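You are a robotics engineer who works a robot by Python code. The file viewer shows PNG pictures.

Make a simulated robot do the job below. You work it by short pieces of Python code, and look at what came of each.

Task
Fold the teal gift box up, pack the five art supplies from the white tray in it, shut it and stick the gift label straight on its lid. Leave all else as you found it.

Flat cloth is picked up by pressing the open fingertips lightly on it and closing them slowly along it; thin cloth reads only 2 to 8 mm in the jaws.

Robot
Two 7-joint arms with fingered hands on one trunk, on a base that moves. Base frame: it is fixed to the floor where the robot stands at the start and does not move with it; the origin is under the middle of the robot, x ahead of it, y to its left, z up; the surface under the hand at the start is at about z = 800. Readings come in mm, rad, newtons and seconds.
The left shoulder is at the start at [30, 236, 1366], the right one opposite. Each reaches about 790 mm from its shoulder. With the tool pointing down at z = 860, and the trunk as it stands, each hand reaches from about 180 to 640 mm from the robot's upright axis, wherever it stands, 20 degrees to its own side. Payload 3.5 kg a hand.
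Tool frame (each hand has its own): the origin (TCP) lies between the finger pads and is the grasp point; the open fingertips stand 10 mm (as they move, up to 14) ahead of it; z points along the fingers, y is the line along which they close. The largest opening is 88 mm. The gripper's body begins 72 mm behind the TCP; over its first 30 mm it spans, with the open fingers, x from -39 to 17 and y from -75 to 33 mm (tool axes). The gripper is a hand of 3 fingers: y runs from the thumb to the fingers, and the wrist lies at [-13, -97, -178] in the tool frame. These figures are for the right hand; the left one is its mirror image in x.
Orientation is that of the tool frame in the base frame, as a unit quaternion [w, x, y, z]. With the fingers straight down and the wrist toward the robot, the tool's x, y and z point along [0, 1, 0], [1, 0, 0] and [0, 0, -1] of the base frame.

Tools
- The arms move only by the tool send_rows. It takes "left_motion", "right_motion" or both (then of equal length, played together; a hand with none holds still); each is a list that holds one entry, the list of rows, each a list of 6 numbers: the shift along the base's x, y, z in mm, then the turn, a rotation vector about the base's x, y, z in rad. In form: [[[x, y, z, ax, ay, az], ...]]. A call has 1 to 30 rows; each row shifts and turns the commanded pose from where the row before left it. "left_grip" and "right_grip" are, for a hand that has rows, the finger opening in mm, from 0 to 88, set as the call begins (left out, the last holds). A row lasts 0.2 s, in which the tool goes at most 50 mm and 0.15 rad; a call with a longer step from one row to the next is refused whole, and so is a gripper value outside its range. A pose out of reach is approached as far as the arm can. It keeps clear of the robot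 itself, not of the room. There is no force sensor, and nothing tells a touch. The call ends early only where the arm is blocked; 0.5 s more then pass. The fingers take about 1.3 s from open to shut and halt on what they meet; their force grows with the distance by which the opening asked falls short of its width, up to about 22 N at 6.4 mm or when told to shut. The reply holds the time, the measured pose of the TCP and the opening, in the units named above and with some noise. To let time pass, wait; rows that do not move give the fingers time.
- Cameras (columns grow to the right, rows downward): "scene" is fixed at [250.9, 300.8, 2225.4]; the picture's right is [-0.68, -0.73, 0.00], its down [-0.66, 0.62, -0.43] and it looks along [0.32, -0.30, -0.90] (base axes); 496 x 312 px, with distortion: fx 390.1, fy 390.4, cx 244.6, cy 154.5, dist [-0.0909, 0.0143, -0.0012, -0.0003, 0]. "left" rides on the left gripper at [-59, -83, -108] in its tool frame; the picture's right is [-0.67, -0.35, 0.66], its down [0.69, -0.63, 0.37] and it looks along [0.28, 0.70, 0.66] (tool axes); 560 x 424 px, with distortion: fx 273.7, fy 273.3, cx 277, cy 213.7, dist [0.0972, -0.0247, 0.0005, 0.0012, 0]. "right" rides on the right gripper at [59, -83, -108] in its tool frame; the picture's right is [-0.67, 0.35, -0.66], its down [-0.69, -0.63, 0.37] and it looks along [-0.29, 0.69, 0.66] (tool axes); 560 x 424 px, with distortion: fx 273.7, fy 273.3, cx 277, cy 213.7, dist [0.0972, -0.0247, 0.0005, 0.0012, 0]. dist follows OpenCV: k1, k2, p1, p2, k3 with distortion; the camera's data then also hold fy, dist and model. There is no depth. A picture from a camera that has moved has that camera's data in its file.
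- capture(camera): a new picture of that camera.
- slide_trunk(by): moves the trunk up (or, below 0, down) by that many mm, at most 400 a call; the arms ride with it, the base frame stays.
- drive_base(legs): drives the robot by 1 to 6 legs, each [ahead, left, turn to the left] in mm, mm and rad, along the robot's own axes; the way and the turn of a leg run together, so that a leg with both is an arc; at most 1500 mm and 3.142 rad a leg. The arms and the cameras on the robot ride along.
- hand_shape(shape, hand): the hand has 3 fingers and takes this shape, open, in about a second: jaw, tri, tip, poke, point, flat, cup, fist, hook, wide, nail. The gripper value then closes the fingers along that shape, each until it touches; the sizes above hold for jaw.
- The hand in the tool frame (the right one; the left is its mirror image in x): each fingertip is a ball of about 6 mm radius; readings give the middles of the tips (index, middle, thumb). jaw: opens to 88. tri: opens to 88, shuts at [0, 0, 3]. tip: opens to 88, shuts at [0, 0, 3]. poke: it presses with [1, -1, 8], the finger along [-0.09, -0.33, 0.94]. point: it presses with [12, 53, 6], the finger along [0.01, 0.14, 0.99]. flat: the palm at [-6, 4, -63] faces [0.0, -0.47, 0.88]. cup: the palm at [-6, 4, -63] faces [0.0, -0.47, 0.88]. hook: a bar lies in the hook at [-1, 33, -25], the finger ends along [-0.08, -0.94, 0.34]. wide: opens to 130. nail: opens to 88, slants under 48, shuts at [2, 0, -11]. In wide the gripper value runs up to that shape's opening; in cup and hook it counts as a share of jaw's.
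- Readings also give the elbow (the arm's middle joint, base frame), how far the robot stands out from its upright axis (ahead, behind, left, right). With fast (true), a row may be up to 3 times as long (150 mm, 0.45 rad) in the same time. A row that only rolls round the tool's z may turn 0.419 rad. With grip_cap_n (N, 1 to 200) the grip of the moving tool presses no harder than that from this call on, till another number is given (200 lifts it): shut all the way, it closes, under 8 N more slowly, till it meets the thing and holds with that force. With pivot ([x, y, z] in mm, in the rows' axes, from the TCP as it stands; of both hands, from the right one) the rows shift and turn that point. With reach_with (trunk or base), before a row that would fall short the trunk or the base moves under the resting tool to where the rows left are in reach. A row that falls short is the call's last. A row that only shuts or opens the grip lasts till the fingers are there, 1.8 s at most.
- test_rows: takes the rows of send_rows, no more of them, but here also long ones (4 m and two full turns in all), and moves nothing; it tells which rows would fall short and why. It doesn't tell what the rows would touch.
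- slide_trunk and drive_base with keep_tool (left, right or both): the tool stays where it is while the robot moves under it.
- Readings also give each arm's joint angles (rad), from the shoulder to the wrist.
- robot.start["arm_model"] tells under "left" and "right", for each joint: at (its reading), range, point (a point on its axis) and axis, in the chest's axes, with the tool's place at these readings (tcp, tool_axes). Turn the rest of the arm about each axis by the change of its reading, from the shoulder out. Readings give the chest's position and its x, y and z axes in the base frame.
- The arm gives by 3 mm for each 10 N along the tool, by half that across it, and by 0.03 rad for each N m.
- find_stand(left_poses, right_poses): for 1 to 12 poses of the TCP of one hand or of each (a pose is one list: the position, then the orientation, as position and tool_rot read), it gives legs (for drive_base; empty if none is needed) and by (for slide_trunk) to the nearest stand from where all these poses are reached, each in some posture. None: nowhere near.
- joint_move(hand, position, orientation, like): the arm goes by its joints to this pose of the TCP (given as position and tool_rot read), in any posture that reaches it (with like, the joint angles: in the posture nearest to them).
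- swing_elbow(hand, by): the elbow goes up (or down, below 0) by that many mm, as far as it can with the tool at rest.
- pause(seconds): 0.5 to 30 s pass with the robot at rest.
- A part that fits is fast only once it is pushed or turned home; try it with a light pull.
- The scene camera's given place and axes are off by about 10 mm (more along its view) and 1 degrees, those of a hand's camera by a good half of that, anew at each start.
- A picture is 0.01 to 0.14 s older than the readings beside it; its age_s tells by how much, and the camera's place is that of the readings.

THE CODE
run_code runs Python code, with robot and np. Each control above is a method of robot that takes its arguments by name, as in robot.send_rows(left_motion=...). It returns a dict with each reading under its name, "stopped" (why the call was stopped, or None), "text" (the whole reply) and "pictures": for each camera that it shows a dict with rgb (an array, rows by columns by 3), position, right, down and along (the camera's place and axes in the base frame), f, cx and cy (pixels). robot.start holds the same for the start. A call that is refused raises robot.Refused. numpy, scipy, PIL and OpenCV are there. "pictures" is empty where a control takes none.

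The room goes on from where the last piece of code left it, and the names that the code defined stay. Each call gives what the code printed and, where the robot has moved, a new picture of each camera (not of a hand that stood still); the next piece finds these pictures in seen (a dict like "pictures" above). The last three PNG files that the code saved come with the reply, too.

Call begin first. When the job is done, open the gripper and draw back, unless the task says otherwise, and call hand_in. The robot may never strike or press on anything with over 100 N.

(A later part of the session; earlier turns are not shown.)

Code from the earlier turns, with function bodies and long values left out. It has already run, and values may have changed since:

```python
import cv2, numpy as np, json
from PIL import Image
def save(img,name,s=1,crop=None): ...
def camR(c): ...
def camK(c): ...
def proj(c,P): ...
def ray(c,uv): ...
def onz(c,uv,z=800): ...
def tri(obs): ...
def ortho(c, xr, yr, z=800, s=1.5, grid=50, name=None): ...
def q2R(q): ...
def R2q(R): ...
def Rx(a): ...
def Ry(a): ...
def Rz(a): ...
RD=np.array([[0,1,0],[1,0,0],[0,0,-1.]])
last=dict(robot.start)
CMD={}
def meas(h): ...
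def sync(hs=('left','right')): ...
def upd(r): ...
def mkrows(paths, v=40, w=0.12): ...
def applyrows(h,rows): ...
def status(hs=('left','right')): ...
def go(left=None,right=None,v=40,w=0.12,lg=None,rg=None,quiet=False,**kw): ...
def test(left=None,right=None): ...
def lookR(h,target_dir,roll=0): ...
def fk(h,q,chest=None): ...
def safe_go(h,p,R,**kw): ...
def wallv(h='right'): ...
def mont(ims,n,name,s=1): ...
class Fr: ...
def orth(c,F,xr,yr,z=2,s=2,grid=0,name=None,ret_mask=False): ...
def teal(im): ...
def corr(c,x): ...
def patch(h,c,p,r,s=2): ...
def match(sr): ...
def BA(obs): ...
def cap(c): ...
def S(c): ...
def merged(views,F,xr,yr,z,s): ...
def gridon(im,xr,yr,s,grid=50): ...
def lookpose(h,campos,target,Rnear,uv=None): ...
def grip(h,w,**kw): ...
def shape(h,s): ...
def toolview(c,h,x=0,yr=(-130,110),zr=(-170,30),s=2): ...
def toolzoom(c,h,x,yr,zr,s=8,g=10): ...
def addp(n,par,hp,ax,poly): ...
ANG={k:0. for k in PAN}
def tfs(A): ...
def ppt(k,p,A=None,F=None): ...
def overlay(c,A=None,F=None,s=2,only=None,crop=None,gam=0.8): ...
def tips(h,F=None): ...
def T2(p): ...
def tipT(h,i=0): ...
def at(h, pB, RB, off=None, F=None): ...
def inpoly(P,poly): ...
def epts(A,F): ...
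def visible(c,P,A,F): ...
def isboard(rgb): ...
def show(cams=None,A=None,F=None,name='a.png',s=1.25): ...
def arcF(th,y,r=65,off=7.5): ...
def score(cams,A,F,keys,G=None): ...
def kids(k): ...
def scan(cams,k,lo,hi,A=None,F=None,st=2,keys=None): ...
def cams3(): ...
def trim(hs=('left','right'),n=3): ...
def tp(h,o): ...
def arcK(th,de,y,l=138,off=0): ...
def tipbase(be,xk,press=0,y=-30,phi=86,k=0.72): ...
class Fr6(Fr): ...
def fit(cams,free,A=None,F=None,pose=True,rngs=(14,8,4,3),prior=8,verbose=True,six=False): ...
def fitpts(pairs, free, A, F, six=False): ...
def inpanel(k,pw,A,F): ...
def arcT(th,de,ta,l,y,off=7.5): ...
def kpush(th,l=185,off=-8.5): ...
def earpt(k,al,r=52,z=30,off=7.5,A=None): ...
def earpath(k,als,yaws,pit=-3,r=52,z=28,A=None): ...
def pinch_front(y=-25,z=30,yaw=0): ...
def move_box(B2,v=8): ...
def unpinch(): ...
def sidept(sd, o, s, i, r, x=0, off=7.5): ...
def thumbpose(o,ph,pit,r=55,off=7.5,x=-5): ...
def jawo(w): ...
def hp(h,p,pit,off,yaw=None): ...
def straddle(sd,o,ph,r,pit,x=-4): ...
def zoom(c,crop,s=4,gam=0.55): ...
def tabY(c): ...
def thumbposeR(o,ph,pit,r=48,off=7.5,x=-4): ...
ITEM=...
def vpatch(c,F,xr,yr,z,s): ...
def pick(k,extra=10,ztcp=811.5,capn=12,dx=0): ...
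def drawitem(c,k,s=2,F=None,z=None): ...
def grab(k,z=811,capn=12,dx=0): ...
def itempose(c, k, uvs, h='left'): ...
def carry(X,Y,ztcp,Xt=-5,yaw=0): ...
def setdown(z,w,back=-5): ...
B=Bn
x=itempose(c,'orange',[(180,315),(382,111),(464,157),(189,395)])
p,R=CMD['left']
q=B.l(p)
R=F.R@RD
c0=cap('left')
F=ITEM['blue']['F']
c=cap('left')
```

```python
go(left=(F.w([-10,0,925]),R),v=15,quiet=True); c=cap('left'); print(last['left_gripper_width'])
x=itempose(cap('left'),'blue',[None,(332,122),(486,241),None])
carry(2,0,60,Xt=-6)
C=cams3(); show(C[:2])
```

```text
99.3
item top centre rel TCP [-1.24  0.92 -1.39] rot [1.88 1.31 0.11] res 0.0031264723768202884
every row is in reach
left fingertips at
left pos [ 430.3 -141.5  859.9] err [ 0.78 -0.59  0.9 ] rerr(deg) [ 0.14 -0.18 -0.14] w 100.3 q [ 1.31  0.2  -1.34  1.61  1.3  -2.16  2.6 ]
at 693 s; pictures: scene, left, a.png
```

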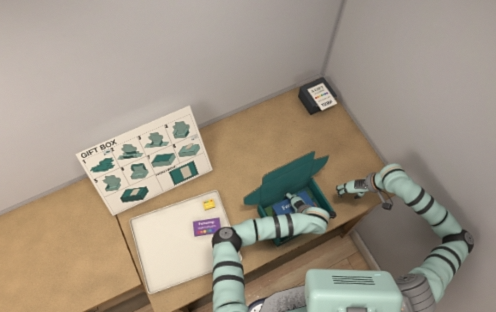

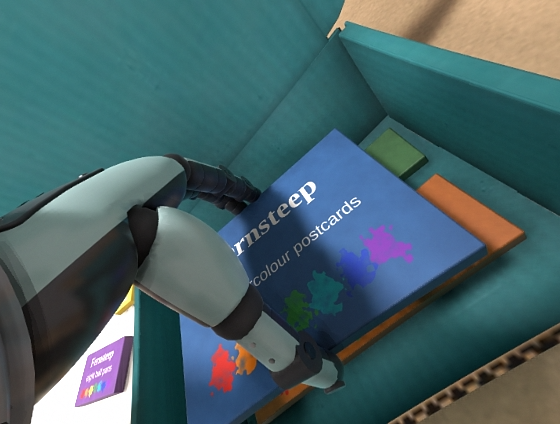

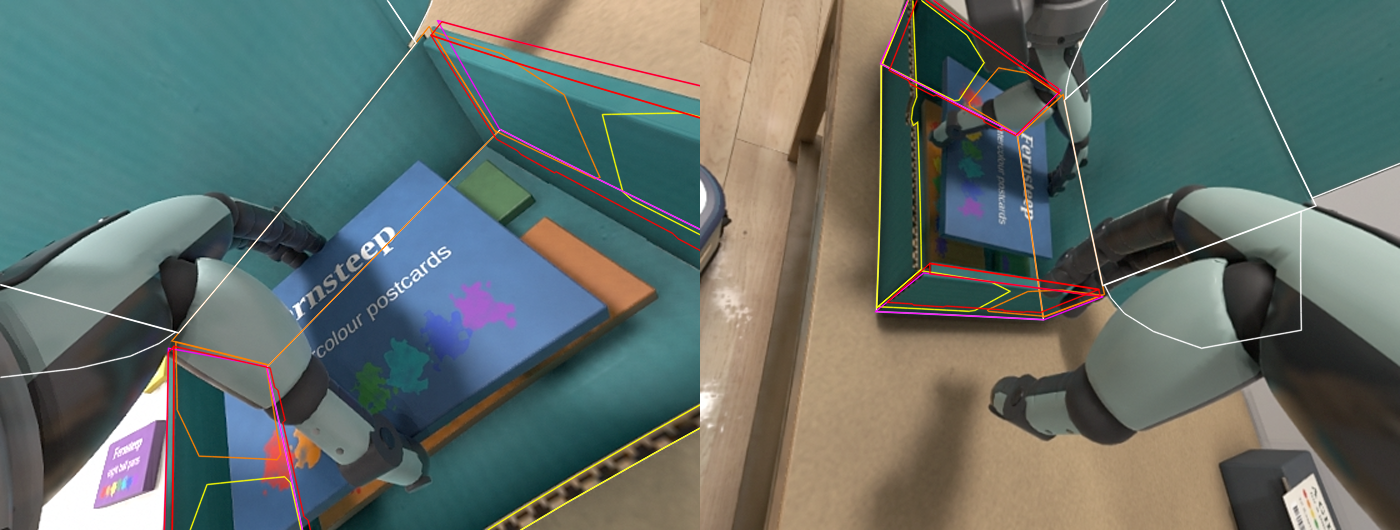

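```python
R=CMD['left'][1]
go(left=(B.w([5,0,27]),R),v=7,quiet=True)
for z in (23,21,19,17,15):
    go(left=(B.w([5,0,z]),R),v=3,quiet=True); e=(meas('left')[0]-CMD['left'][0])[2]; print(z,round(e,1),tips('left')[:,2])
    if e>2.0: break
grip('left',108,grip_cap_n=200); grip('left',111)
go(left=[(B.w([4,0,40]),R),(B.w([0,0,128]),R)],v=12,quiet=True); c=cap('left')
go(left=(B.w([-10,230,135]),B.R@RD),quiet=True)
shape('left','jaw'); grip('left',88)
c2=pick('purple',extra=12)
mont([c['rgb'],drawitem(c2,'purple',1)],2,'a.png')
```

```text
23 1.7 [26.25 25.84 26.45]
21 1.5 [24.05 23.64 24.25]
19 0.7 [21.25 20.84 21.45]
17 3.3 [21.85 21.44 22.05]
left w 108.0 [[-5.7, 61.7, -4.1], [8.6, 60.2, -2.4], [0.8, -60.0, -3.2]]
left w 110.9 [[-5.1, 61.0, -5.4], [8.5, 61.1, -3.4], [-0.3, -62.2, -4.0]]
left jaw None 86.3 [[-5.3, 48.9, 2.1], [9.1, 50.1, 4.5], [0.5, -50.9, 1.3]]
left w 80.5 [[-5.3, 48.9, 2.1], [9.3, 49.9, 2.5], [-0.1, -50.7, 1.2]]
every row is in reach
left fingertips at
left w 66.2 [[-5.1, 38.6, 3.2], [9.0, 39.3, 2.0], [-0.3, -39.4, 2.3]]
at 709 s; pictures: scene, left, a.png
```

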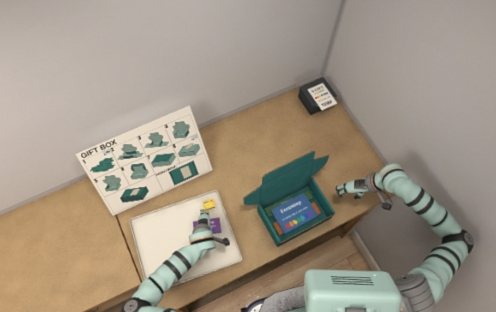

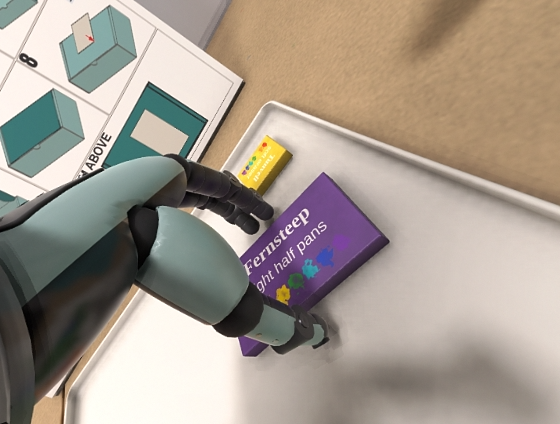

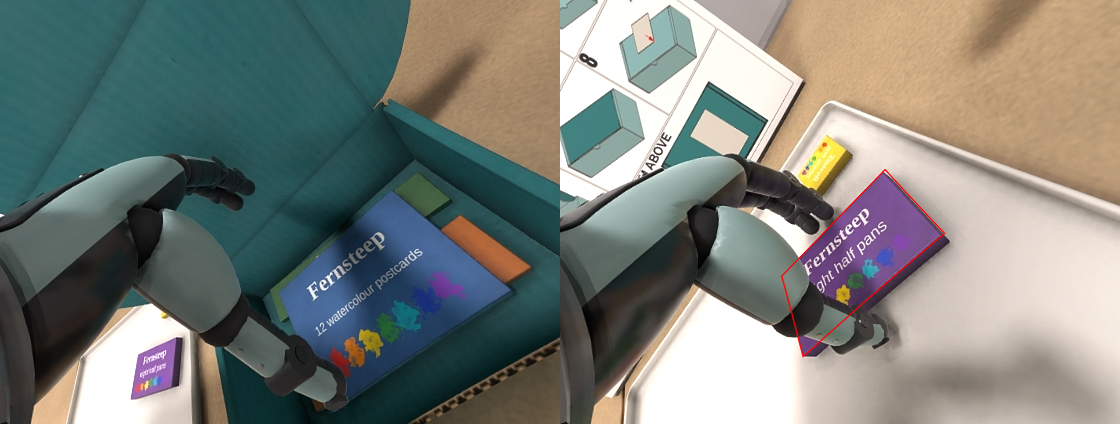

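```python
grab('purple',z=812.8,dx=-1)
print('held',last['left_gripper_width'])
if last['left_gripper_width']>45:
    carry(12,-22,45,Xt=-10)
    c=setdown(31,68,back=-10)
    go(left=(B.w([-10,230,135]),B.R@RD),quiet=True)
    c2=pick('yellow',extra=10)
    mont([c['rgb'],drawitem(c2,'yellow',1)],2,'a.png')
```

```text
z 813.9 [ 37.5  810.75  38.15 812.01 -40.52 811.53]
left w 53.3 [[-5.2, 31.2, 4.0], [9.2, 32.4, 2.6], [-0.3, -34.1, 2.5]]
w 50.8
held 50.8
every row is in reach
left fingertips at
left pos [ 434.  -163.8  843.9] err [ 0.85  1.   -0.1 ] rerr(deg) [-0.07  0.09  0.11] w 50.4 q [ 1.33  0.13 -1.36  1.47  1.24 -2.04  2.51]
left pos [ 433.9 -162.8  831.1] err [0.75 2.   1.1 ] rerr(deg) [ 0.37 -0.3   0.11] w 50.4 q [ 1.31  0.12 -1.38  1.44  1.2  -2.01  2.5 ]
left w 70.9 [[-5.0, 36.9, 3.5], [9.0, 41.0, 3.5], [0.2, -37.9, 3.3]]
left w 61.0 [[-4.9, 36.6, 3.0], [8.9, 36.0, 2.8], [-0.2, -36.3, 3.6]]
every row is in reach
left fingertips at
left w 43.1 [[-5.1, 27.2, 3.8], [8.9, 27.7, 2.4], [0.2, -28.1, 3.7]]
at 733 s; pictures: scene, left, a.png
```

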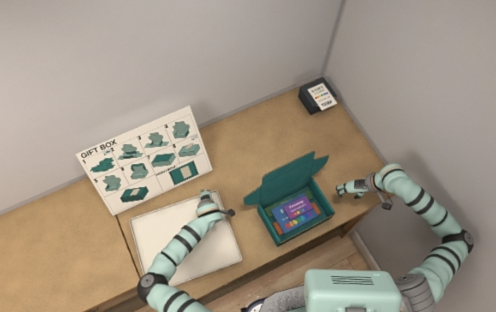

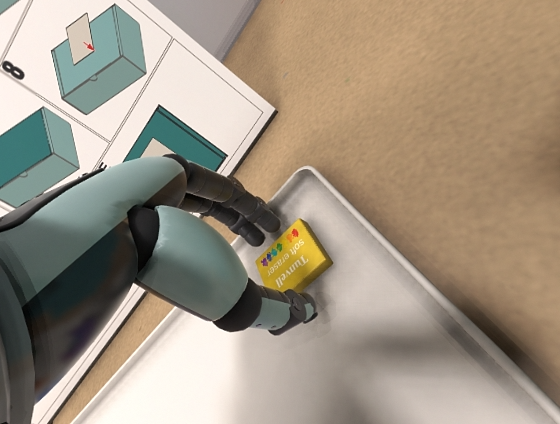

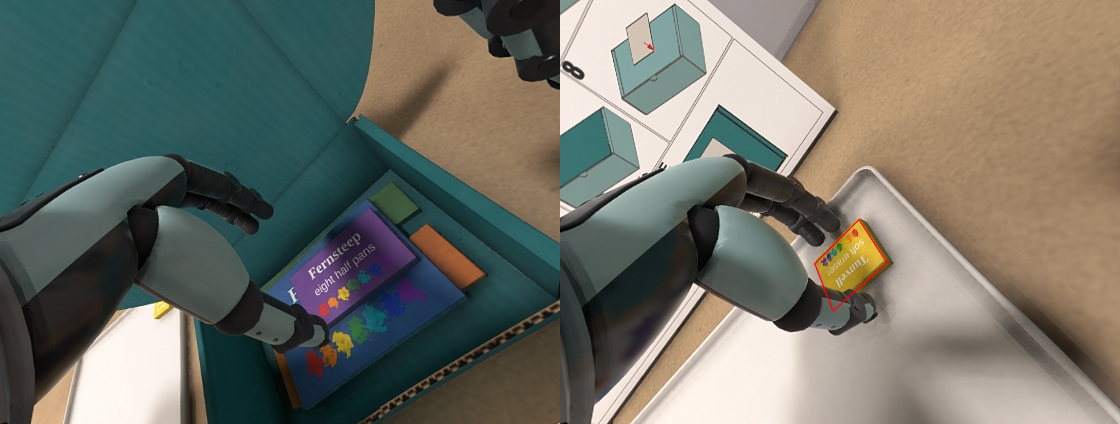

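```python
grab('yellow',z=812.8,dx=-0.5)
print('held',last['left_gripper_width'])
if last['left_gripper_width']>25:
    go(left=(B.w([-10,230,128]),B.R@RD),v=20,quiet=True)
    carry(12,53,45,Xt=-10)
    c=setdown(31,46,back=-10)
    go(left=(B.w([-50,120,190]),B.R@Rz(-35)@Ry(10)@RD),quiet=True)
    C=cams3(); A,B=fit(C,['F','K','D','T','WL','WR'],ANG); ANG.update(A); show(C[:2])
```

```text
z 813.1 [ 26.09 809.38  26.56 810.73 -29.22 809.33]
left w 31.0 [[-4.9, 20.2, 4.1], [8.8, 21.8, 3.9], [-0.5, -24.7, 3.0]]
w 27.0
held 27.0
every row is in reach
left fingertips at
left pos [454.1 -93.9 844.6] err [ 0.53 -1.27  0.6 ] rerr(deg) [ 0.02  0.16 -0.05] w 26.1 q [ 1.23  0.35 -1.35  1.77  1.25 -2.14  2.58]
left pos [455.8 -93.9 831.9] err [ 2.23 -1.27  1.9 ] rerr(deg) [-0.14  0.18 -0.14] w 26.5 q [ 1.21  0.35 -1.36  1.75  1.2  -2.1   2.56]
left w 45.3 [[-5.6, 27.5, 2.6], [8.9, 29.6, 3.1], [0.6, -27.2, 1.5]]
left w 35.3 [[-5.7, 24.2, 2.6], [9.1, 23.8, 2.9], [0.1, -21.9, 2.4]]
pose [ 430.46 -138.84  799.  ] [-16.   0.   0.] F=88.0(142/144) K=87.3(55/77) D=-0.5(39/39) T=-0.4(90/94) WL=-2.5(50/63) WR=-2.2(40/48) inl 672 924
at 753 s; pictures: scene, left, a.png
```

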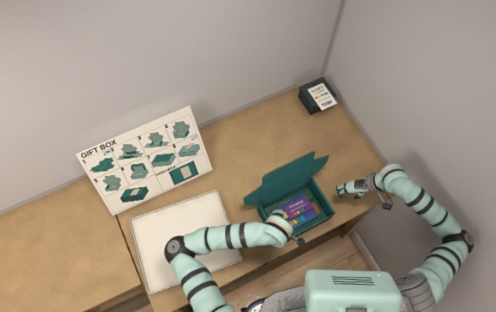

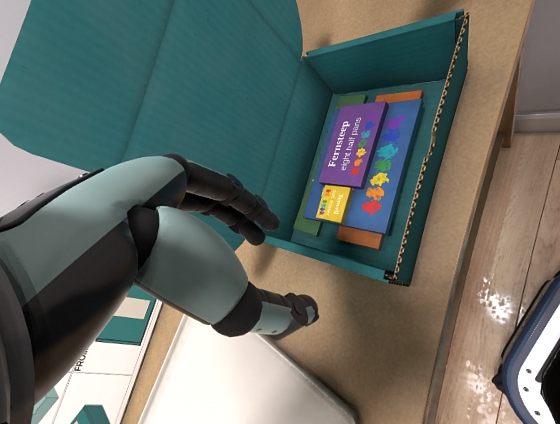

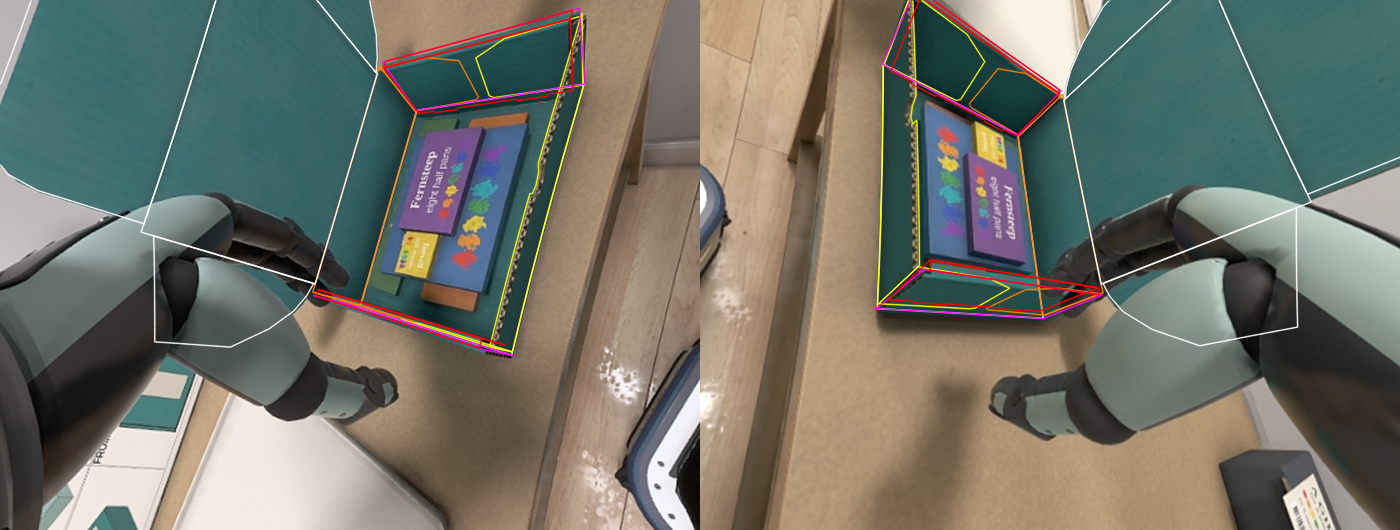

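```python
ANG.update(WL=0,WR=0,T=0)
print('purple',B.l(onz(C[0],[(337,107),(387,101),(364,187),(320,183)],832)),'yellow',B.l(onz(C[0],[(324,185),(350,187),(342,223),(317,218)],830)))
RLp=Rz(-90)@RD
def tcrease(A=None): return B.l(ppt('D',[301.5,0,0],A or ANG))
def tuckgrip(psi,r=13,y=-50,play=14,A=None):
    A=A or ANG; b0=A['K']+A['D']; T=max(0,(90-b0)-psi-play); b=np.radians(b0+T); c=tcrease(A)
    return at('right',[c[0]+r*np.cos(b),y,c[2]+r*np.sin(b)],Ry(psi)@RD,[0,-1,3])
print(tcrease())
g0=tuckgrip(3); up=(g0[0]+[0,0,85],g0[1]); arc=[tuckgrip(p) for p in np.arange(-5,-81,-7.5)]
print(test(right=[(B.w([-20,-110,250]),B.R@Rz(20)@RD),(B.w([20,-50,325]),B.R@RD),up,g0]+arc)['text'][:200])
print(test(left=[(B.w([15,25,130]),B.R@RLp),(B.w([15,22,40]),B.R@RLp)])['text'][:100])
```

```text
purple [[ 40.96 -66.34  33.  ]
 [-18.7  -67.55  33.  ]
 [-20.3   30.68  33.  ]
 [ 34.14  31.57  33.  ]] yellow [[29.23 32.93 31.  ]
 [-3.78 31.83 31.  ]
 [-6.   73.59 31.  ]
 [26.19 73.83 31.  ]]
[ 88.87  -0.   225.87]
every row is in reach
right fingertips at the last pose, as now bent (base frame): [[496.0, -204.0, 1056.0], [492.0, -217.0, 1056.0], [486.0, -206.0, 1004.0]]
every row is in reach
left fingertips at the last pose, as now bent (base frame): [[440.0, -148.0, 8
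at 753 s; pictures: scene
```

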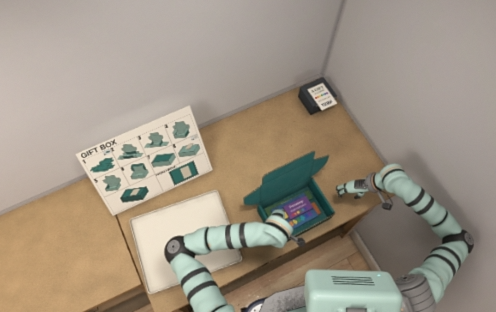

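```python
go(right=[(B.w([-20,-140,250]),B.R@Rz(20)@RD),(B.w([10,-50,325]),B.R@RD),up],quiet=True); grip('right',30)
go(left=(B.w([5,25,130]),B.R@RLp),lg=50,quiet=True); go(left=(B.w([12,22,50]),B.R@RLp),v=15,quiet=True); trim()
for z in (44,42,40,38,36):
    go(left=(B.w([12,22,z]),B.R@RLp),v=4,quiet=True); e=(meas('left')[0]-CMD['left'][0])[2]; print(z,round(e,1),tips('left')[:,2])
    if e>3.5: break
go(right=g0,v=12); grip('right',0,grip_cap_n=200)
C=cams3(); show(C[:2])
```

```text
right w 30.1 [[5.1, 20.4, 2.7], [-9.1, 20.3, 2.9], [0.4, -21.5, 2.9]]
44 0.4 [41.76 40.83 42.05]
42 2.0 [41.54 40.62 41.47]
40 4.3 [41.03 39.6  41.57]
right pos [ 504.5 -211.2 1042.5] err [0.61 0.77 1.7 ] rerr(deg) [ 0.13 -0.15 -0.16] w 29.4 q [ 1.33  0.83 -0.83  1.8   1.59 -1.84  1.47]
right w 0.0 [[5.7, 2.2, 4.1], [-9.3, 3.9, 3.4], [0.1, -7.1, 2.6]]
at 766 s; pictures: scene, right, left, a.png
```

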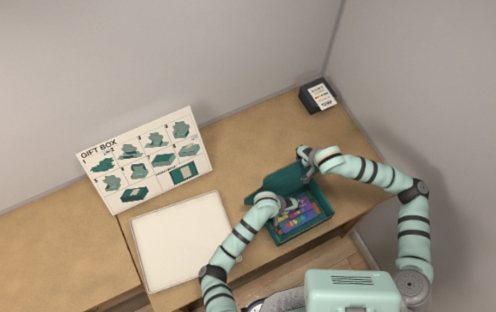

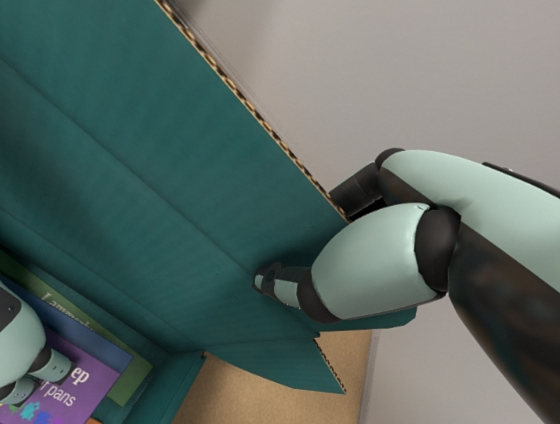

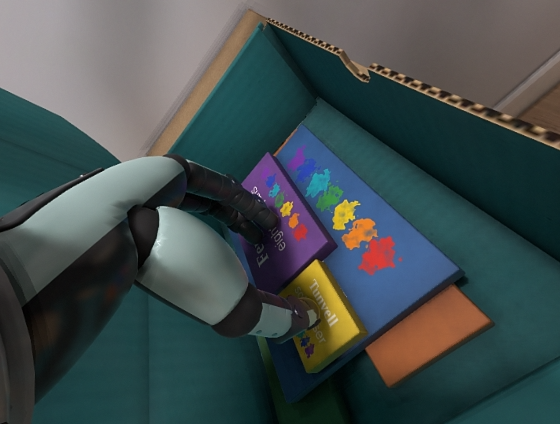

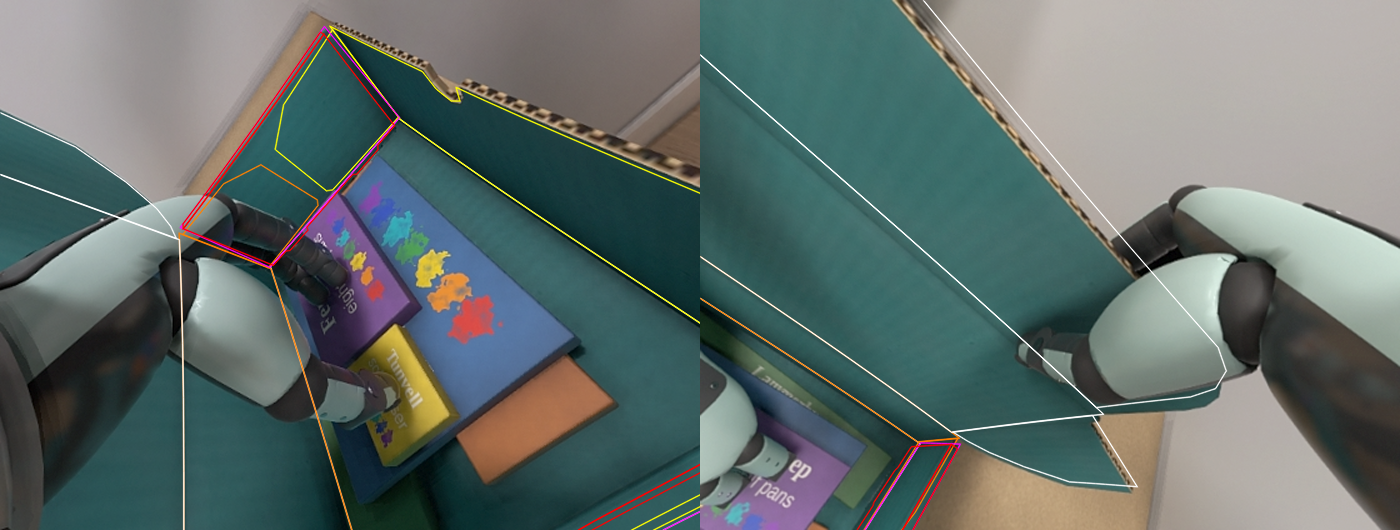

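```python
status()
print(ANG)
C=cams3()
show(C[:2],ANG,B)
```

```text
left pos [ 447.7 -120.6  842.6] err [-0.37  0.41  3.6 ] rerr(deg) [-0.54  0.31 -0.18] w 49.0 q [ 0.8   0.26 -0.68  1.61  1.34 -1.53  0.09]
right pos [ 504.6 -211.3 1042.3] err [0.71 0.67 1.5 ] rerr(deg) [-0.02  0.03 -0.23] w 0.0 q [ 1.33  0.83 -0.83  1.8   1.59 -1.84  1.47]
{'base': 0.0, 'F': 88.03361312598496, 'K': 87.2738943257071, 'D': -0.5336164019684999, 'T': 0, 'FL': 90, 'KL': 90, 'WL': 0, 'OL': 90, 'SL': 90, 'IL': 90, 'FR': 90, 'KR': 90, 'WR': 0, 'OR': 90, 'SR': 90, 'IR': 90}
at 766 s; pictures: a.png
```

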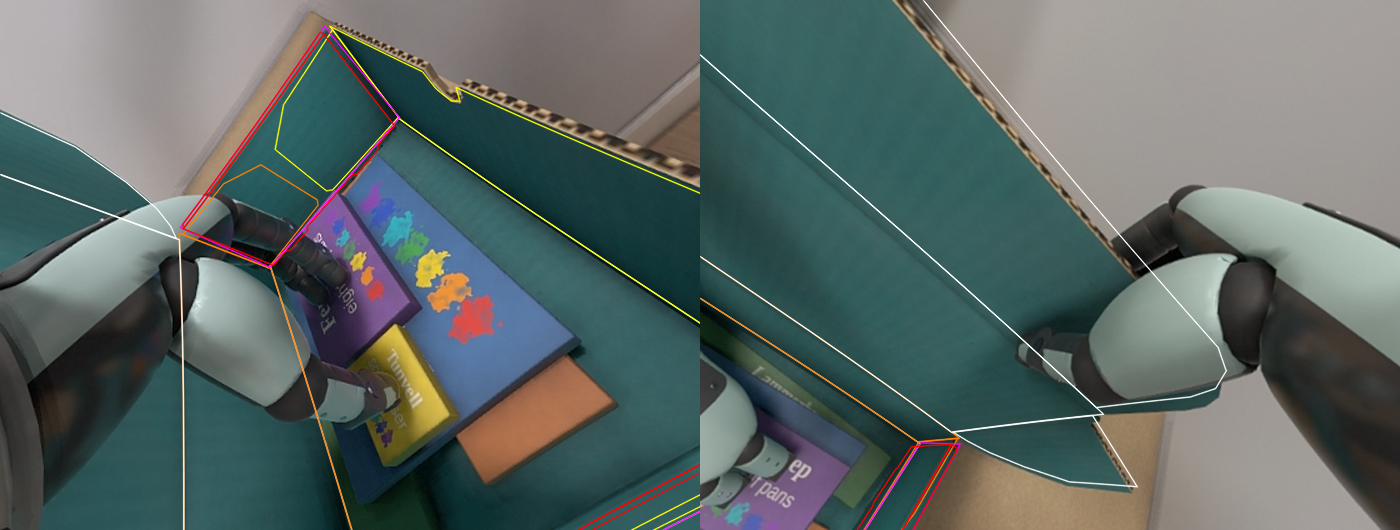

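```python
arc=[tuckgrip(p) for p in np.arange(-5,-43,-7.5)]
go(right=arc,v=6,w=0.05)
C=cams3()
A=scan(C,'T',0,60,ANG,B)
show(C,A,B)
```

```text
right pos [ 493.3 -209.  1041.7] err [-1.57  0.37  2.51] rerr(deg) [0.43 0.34 0.04] w 0.0 q [ 0.87  0.89 -0.79  2.25  0.39 -1.4   1.59]
scan T [(36.0, np.float64(2.6)), (34.0, np.float64(2.3)), (38.0, np.float64(2.2)), (32.0, np.float64(1.9))]
at 770 s; pictures: scene, right, a.png
```

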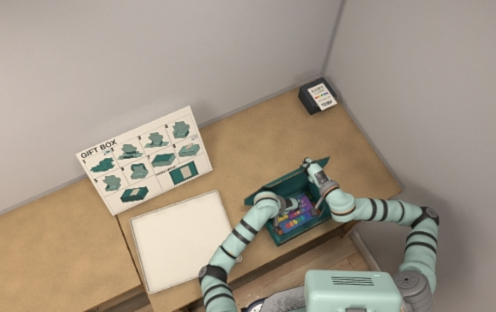

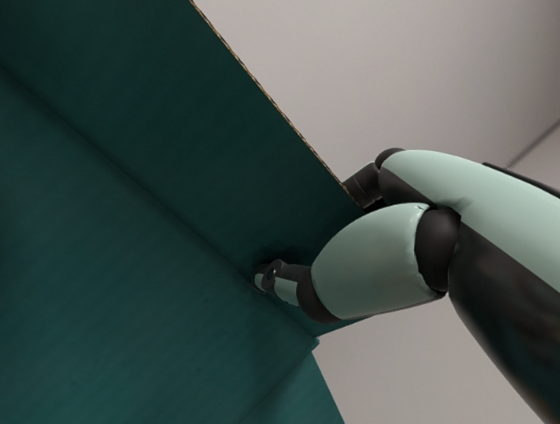

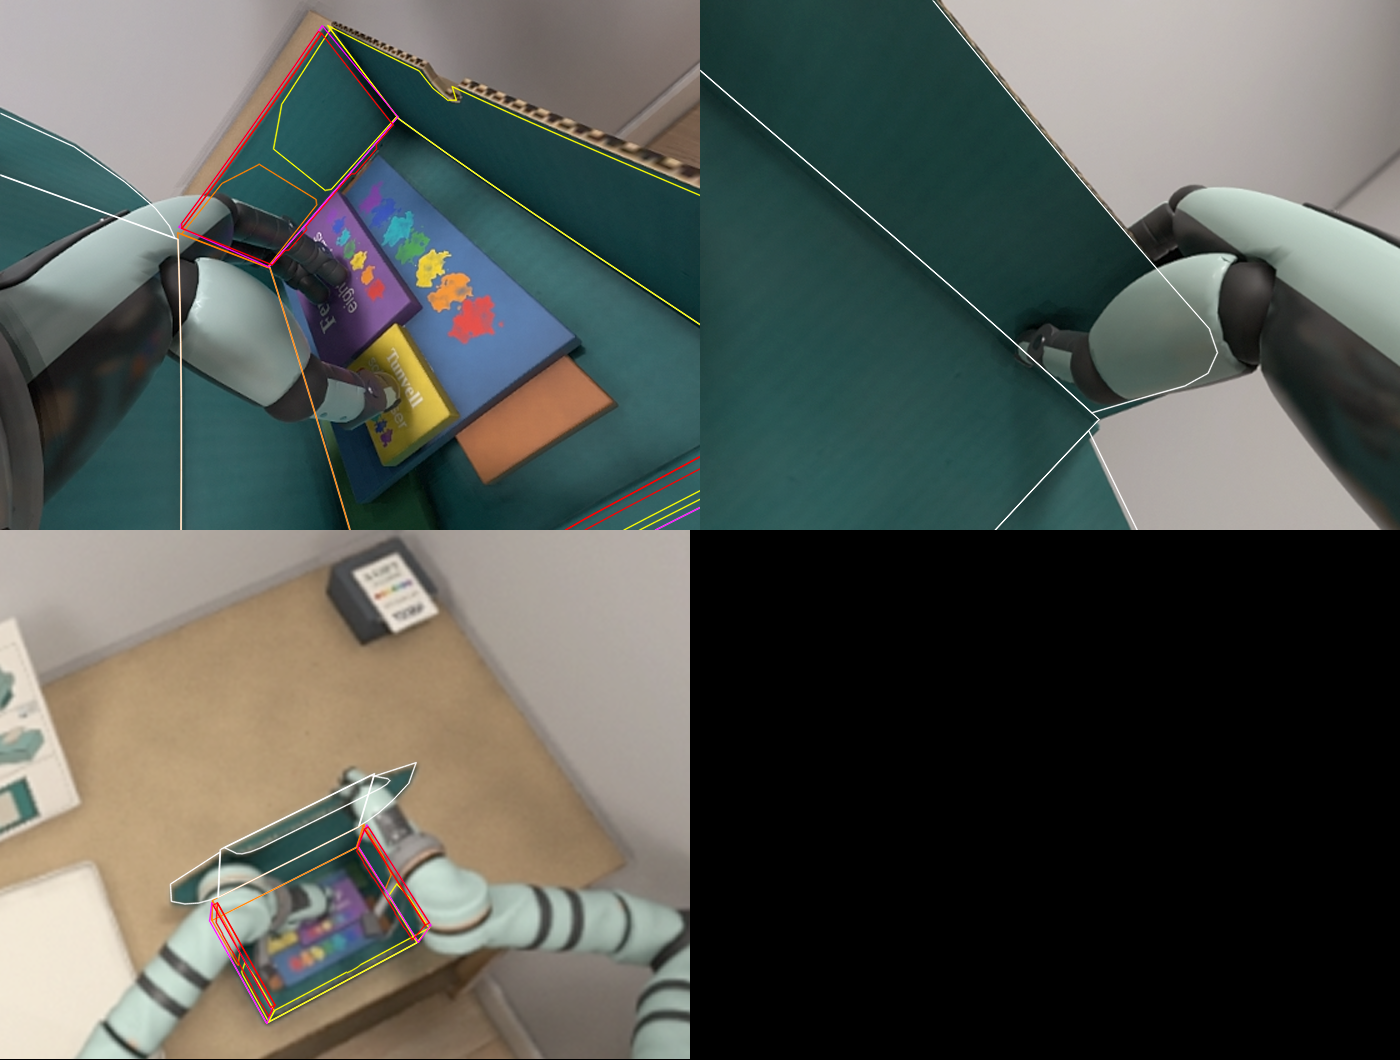

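```python
arc=[tuckgrip(p) for p in np.arange(-50,-81,-7.5)]
go(right=arc,v=6,w=0.05)
C=cams3()
A=scan(C,'T',40,90,ANG,B)
print(wallv())
show(C,A,B)
```

```text
right pos [ 488.5 -209.2 1035.6] err [ 0.52 -1.8   3.93] rerr(deg) [ 0.59  0.76 -0.23] w 0.0 q [ 0.58  0.76 -0.87  2.05 -0.95 -1.08  2.1 ]
scan T [(70.0, np.float64(2.5)), (72.0, np.float64(2.2)), (68.0, np.float64(2.2)), (74.0, np.float64(1.9))]
[-280, -219, -65, -64]
at 774 s; pictures: scene, right, a.png
```

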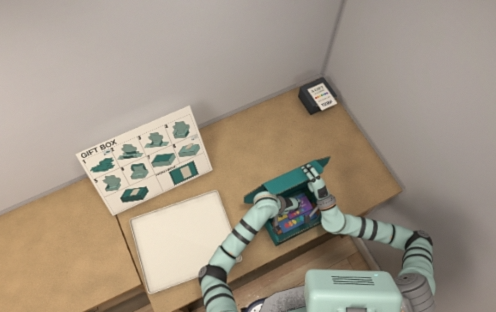

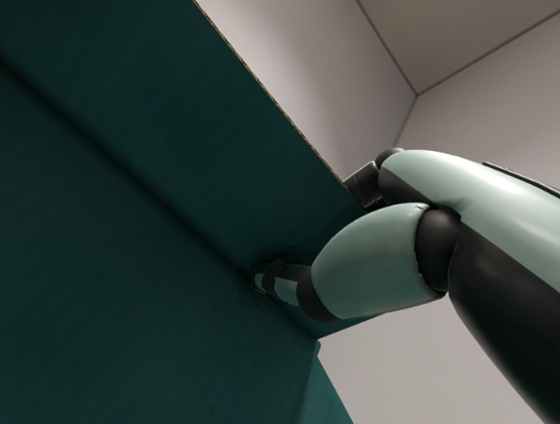

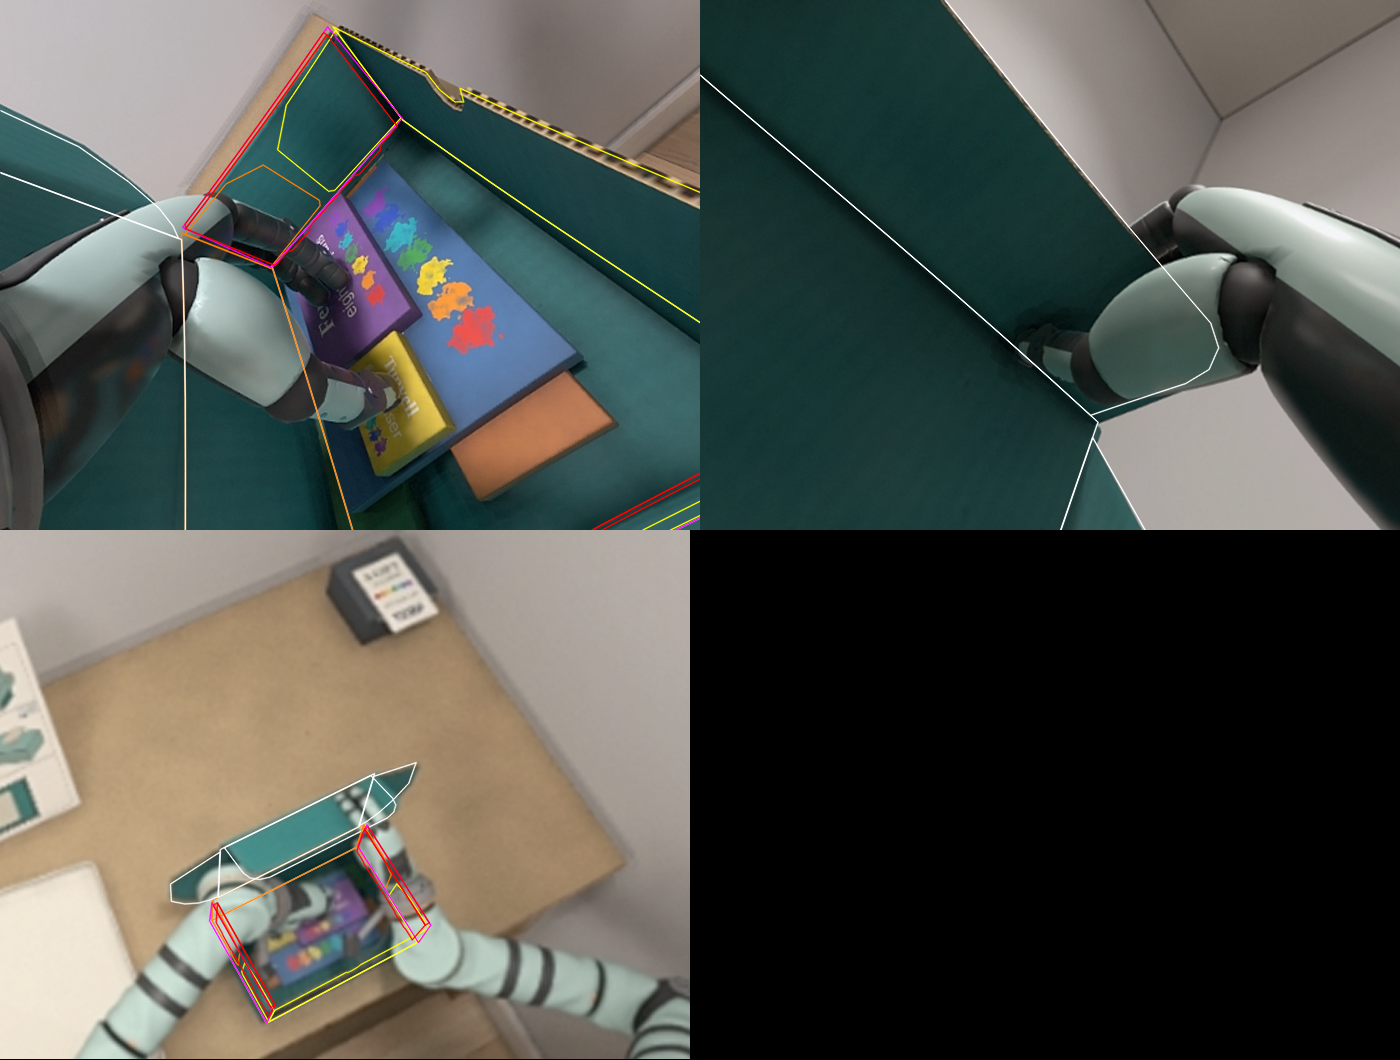

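```python
arc=[tuckgrip(p) for p in np.arange(-72.5,-34,7.5)]
go(right=arc,v=8,w=0.08)
grip('right',40)
p,R=CMD['right']
go(right=(p-R[:,2]*30+R[:,1]*0,R),v=10)
C=cams3()
A=scan(C,'T',10,70,ANG,B)
show(C,A,B)
```

```text
right pos [ 497.6 -210.  1039.8] err [ 0.88 -0.09 -0.24] rerr(deg) [ 0.22 -0.19 -0.17] w 0.0 q [ 0.9   0.84 -0.72  2.22  0.6  -1.5   1.51]
right w 39.8 [[5.1, 25.9, 2.5], [-10.7, 26.2, 2.3], [-0.5, -26.6, 1.7]]
right pos [ 480.4 -204.2 1064.3] err [ 0.21  0.96 -0.32] rerr(deg) [ 0.09 -0.2  -0.3 ] w 39.8 q [ 0.93  0.88 -0.69  2.3   0.71 -1.6   1.55]
scan T [(36.0, np.float64(2.9)), (38.0, np.float64(2.1)), (34.0, np.float64(1.9)), (22.0, np.float64(1.2))]
at 780 s; pictures: scene, right, left, a.png
```

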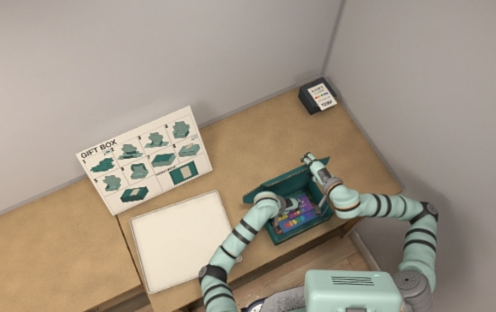

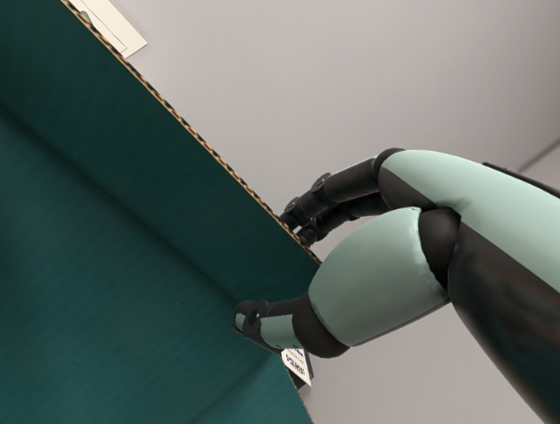

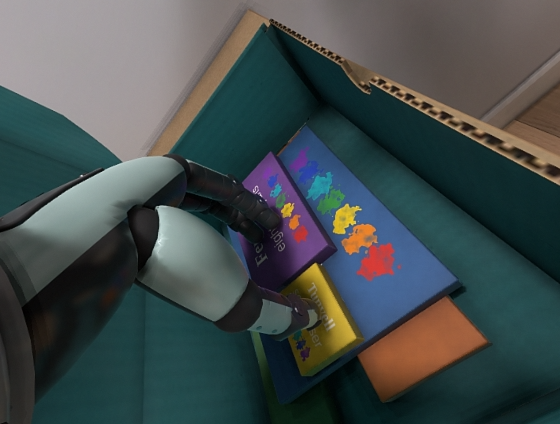

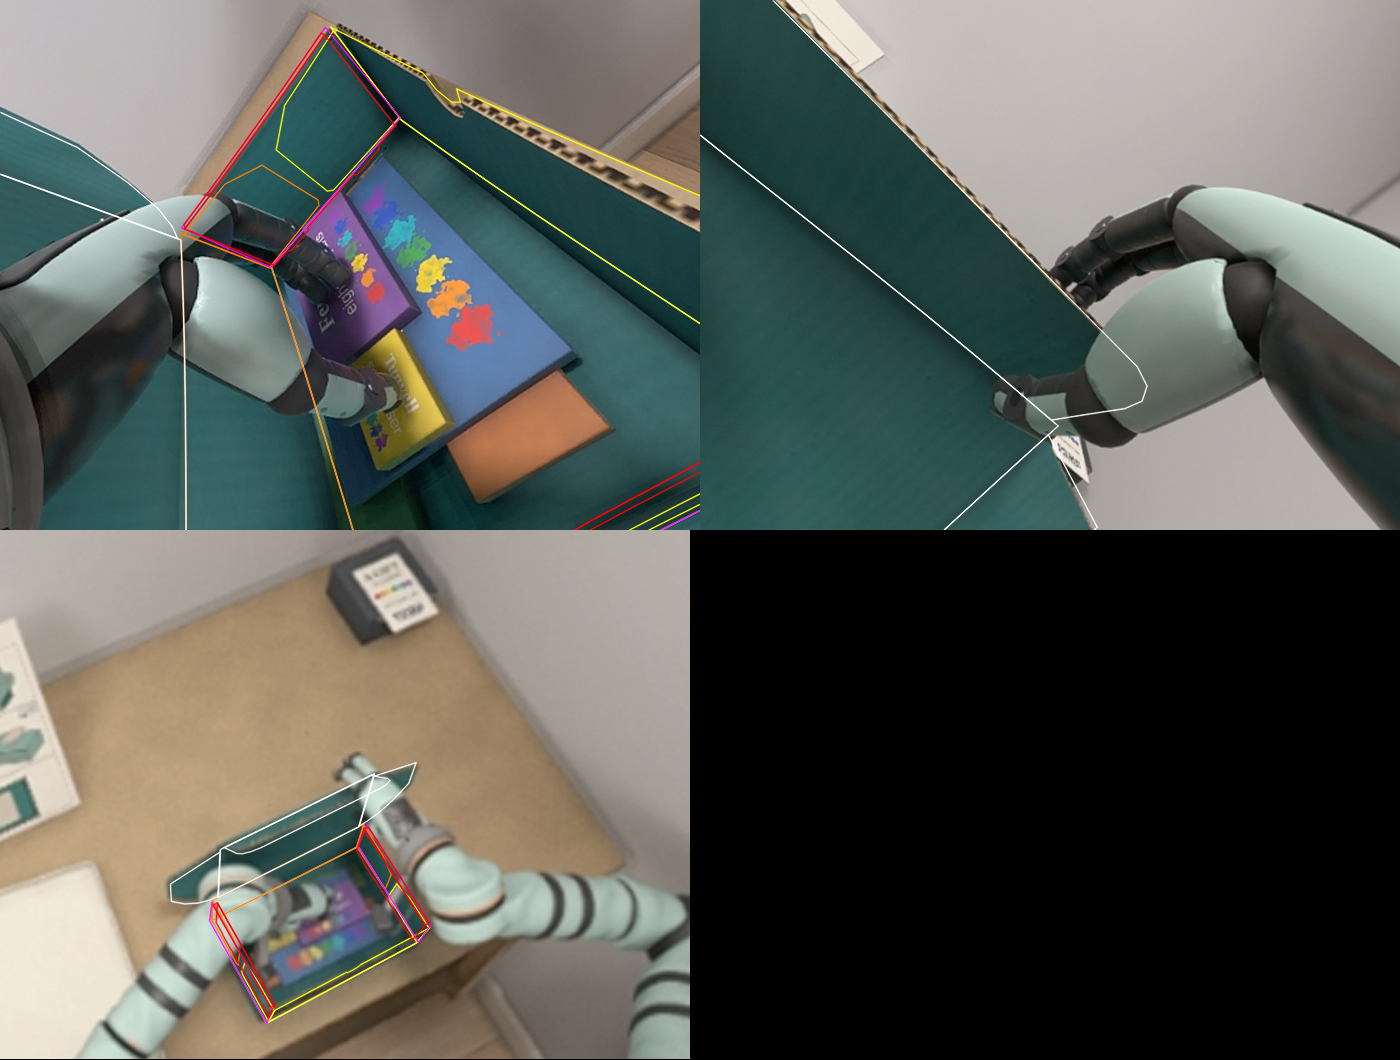

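```python
p,R=CMD['right']
go(right=(p-R[:,2]*45,R),v=15)
C=cams3()
A2,B2=fit(C,['F','K','D','T'],A,B)
show(C,A2,B2)
```

```text
right pos [ 454.9 -198.4 1102.3] err [-0.48 -0.37  0.82] rerr(deg) [ 0.09 -0.2  -0.3 ] w 39.8 q [ 0.98  0.92 -0.61  2.4   0.89 -1.75  1.61]
pose [ 435.1  -136.63  799.  ] [-17.8   0.    0. ] F=87.2(91/91) K=86.4(22/29) D=2.8(8/8) T=34.1(89/90) inl 443 502
at 781 s; pictures: scene, right, a.png
```

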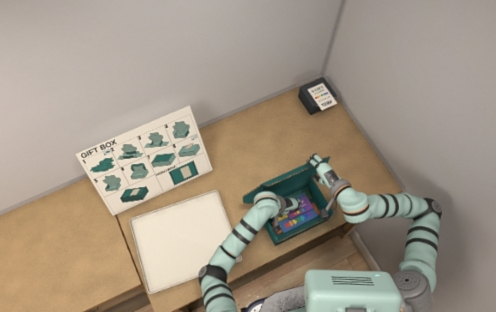

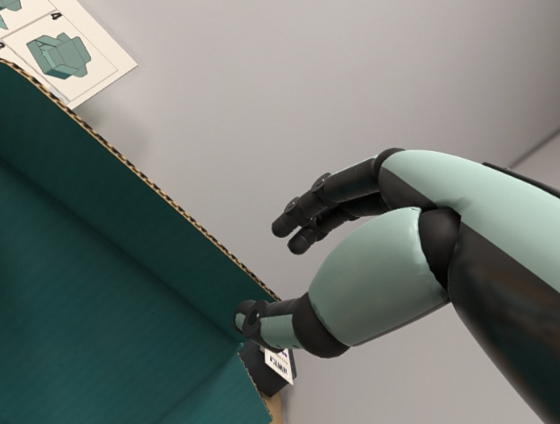

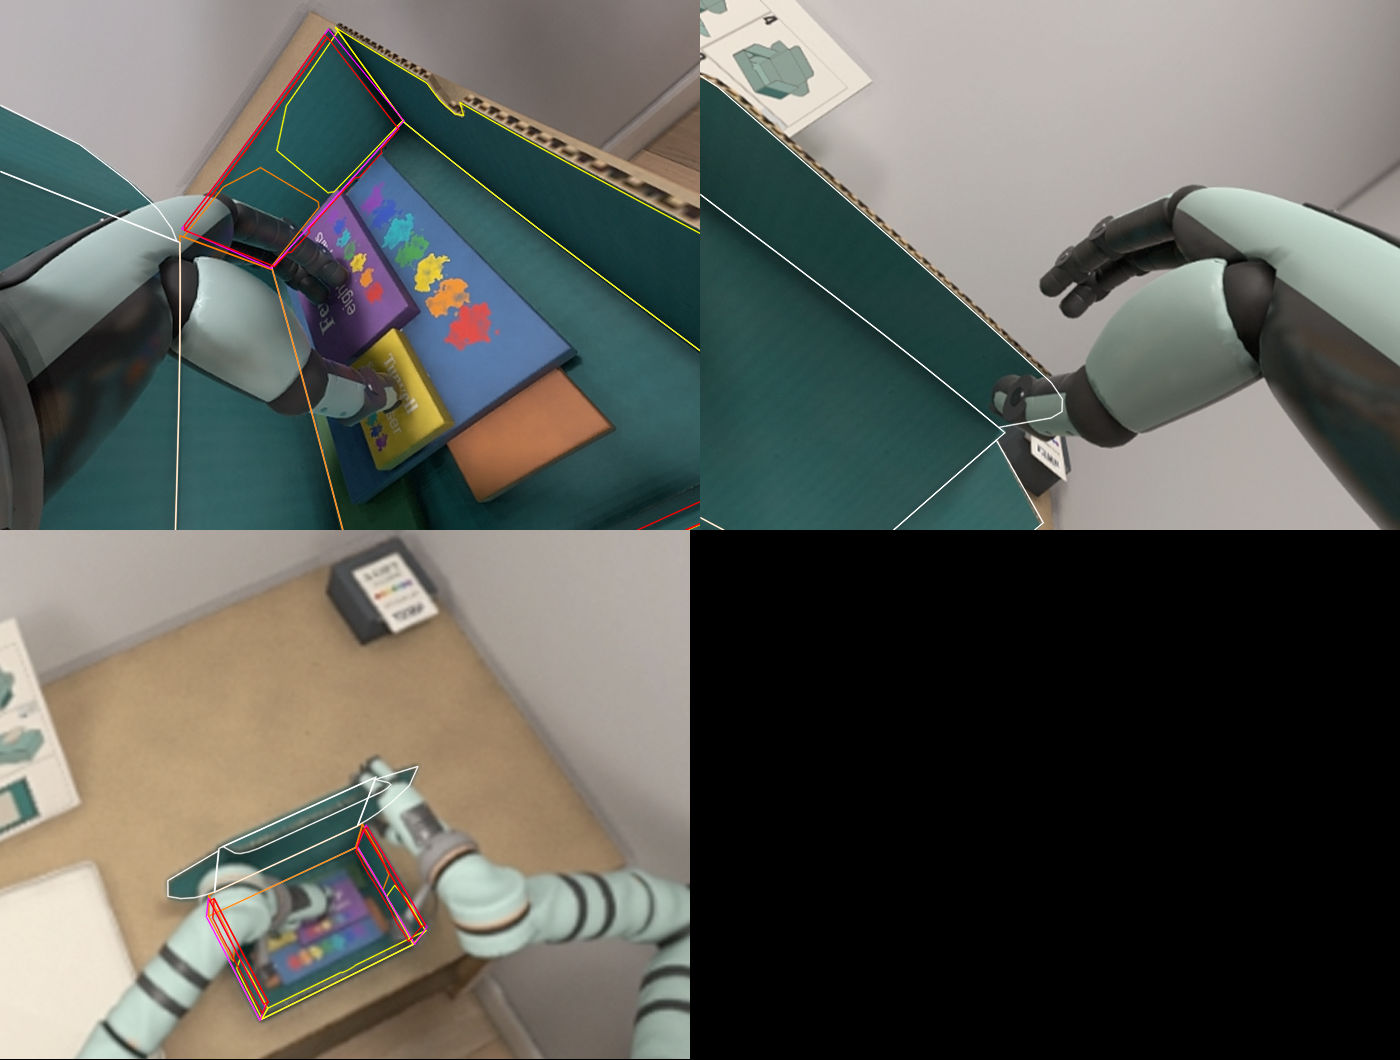

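```python
B=B2; ANG=dict(A2)
grip('right',88)
fo=jawo(88)[0]
def tpush(T,y=-40,r=52,pit=-5): return at('right',arcT(ANG['K'],ANG['D'],T,149+r,y),Ry(pit)@RD,fo)
p0=tpush(20); pre=(p0[0]+[0,0,30],p0[1])
arc=[tpush(T) for T in np.arange(20,98,7)]
print(test(right=[pre]+arc)['text'][:400])
go(right=[pre,p0],v=15,w=0.1)
C=cams3(); show(C,ANG,B)
```

```text
right w 83.9 [[6.4, 50.2, 2.1], [-10.5, 49.2, 3.1], [0.5, -50.6, 0.7]]
every row is in reach
right fingertips at the last pose, as now bent (base frame): [[454.0, -178.0, 1029.0], [448.0, -193.0, 1028.0], [357.0, -153.0, 1021.0]]
right pos [ 443.3 -180.4 1075.5] err [-2.04  1.53  0.06] rerr(deg) [ 0.09 -0.26 -0.1 ] w 83.7 q [ 1.26  0.9  -0.71  2.17  1.63 -2.07  1.8 ]
at 785 s; pictures: scene, right, a.png
```

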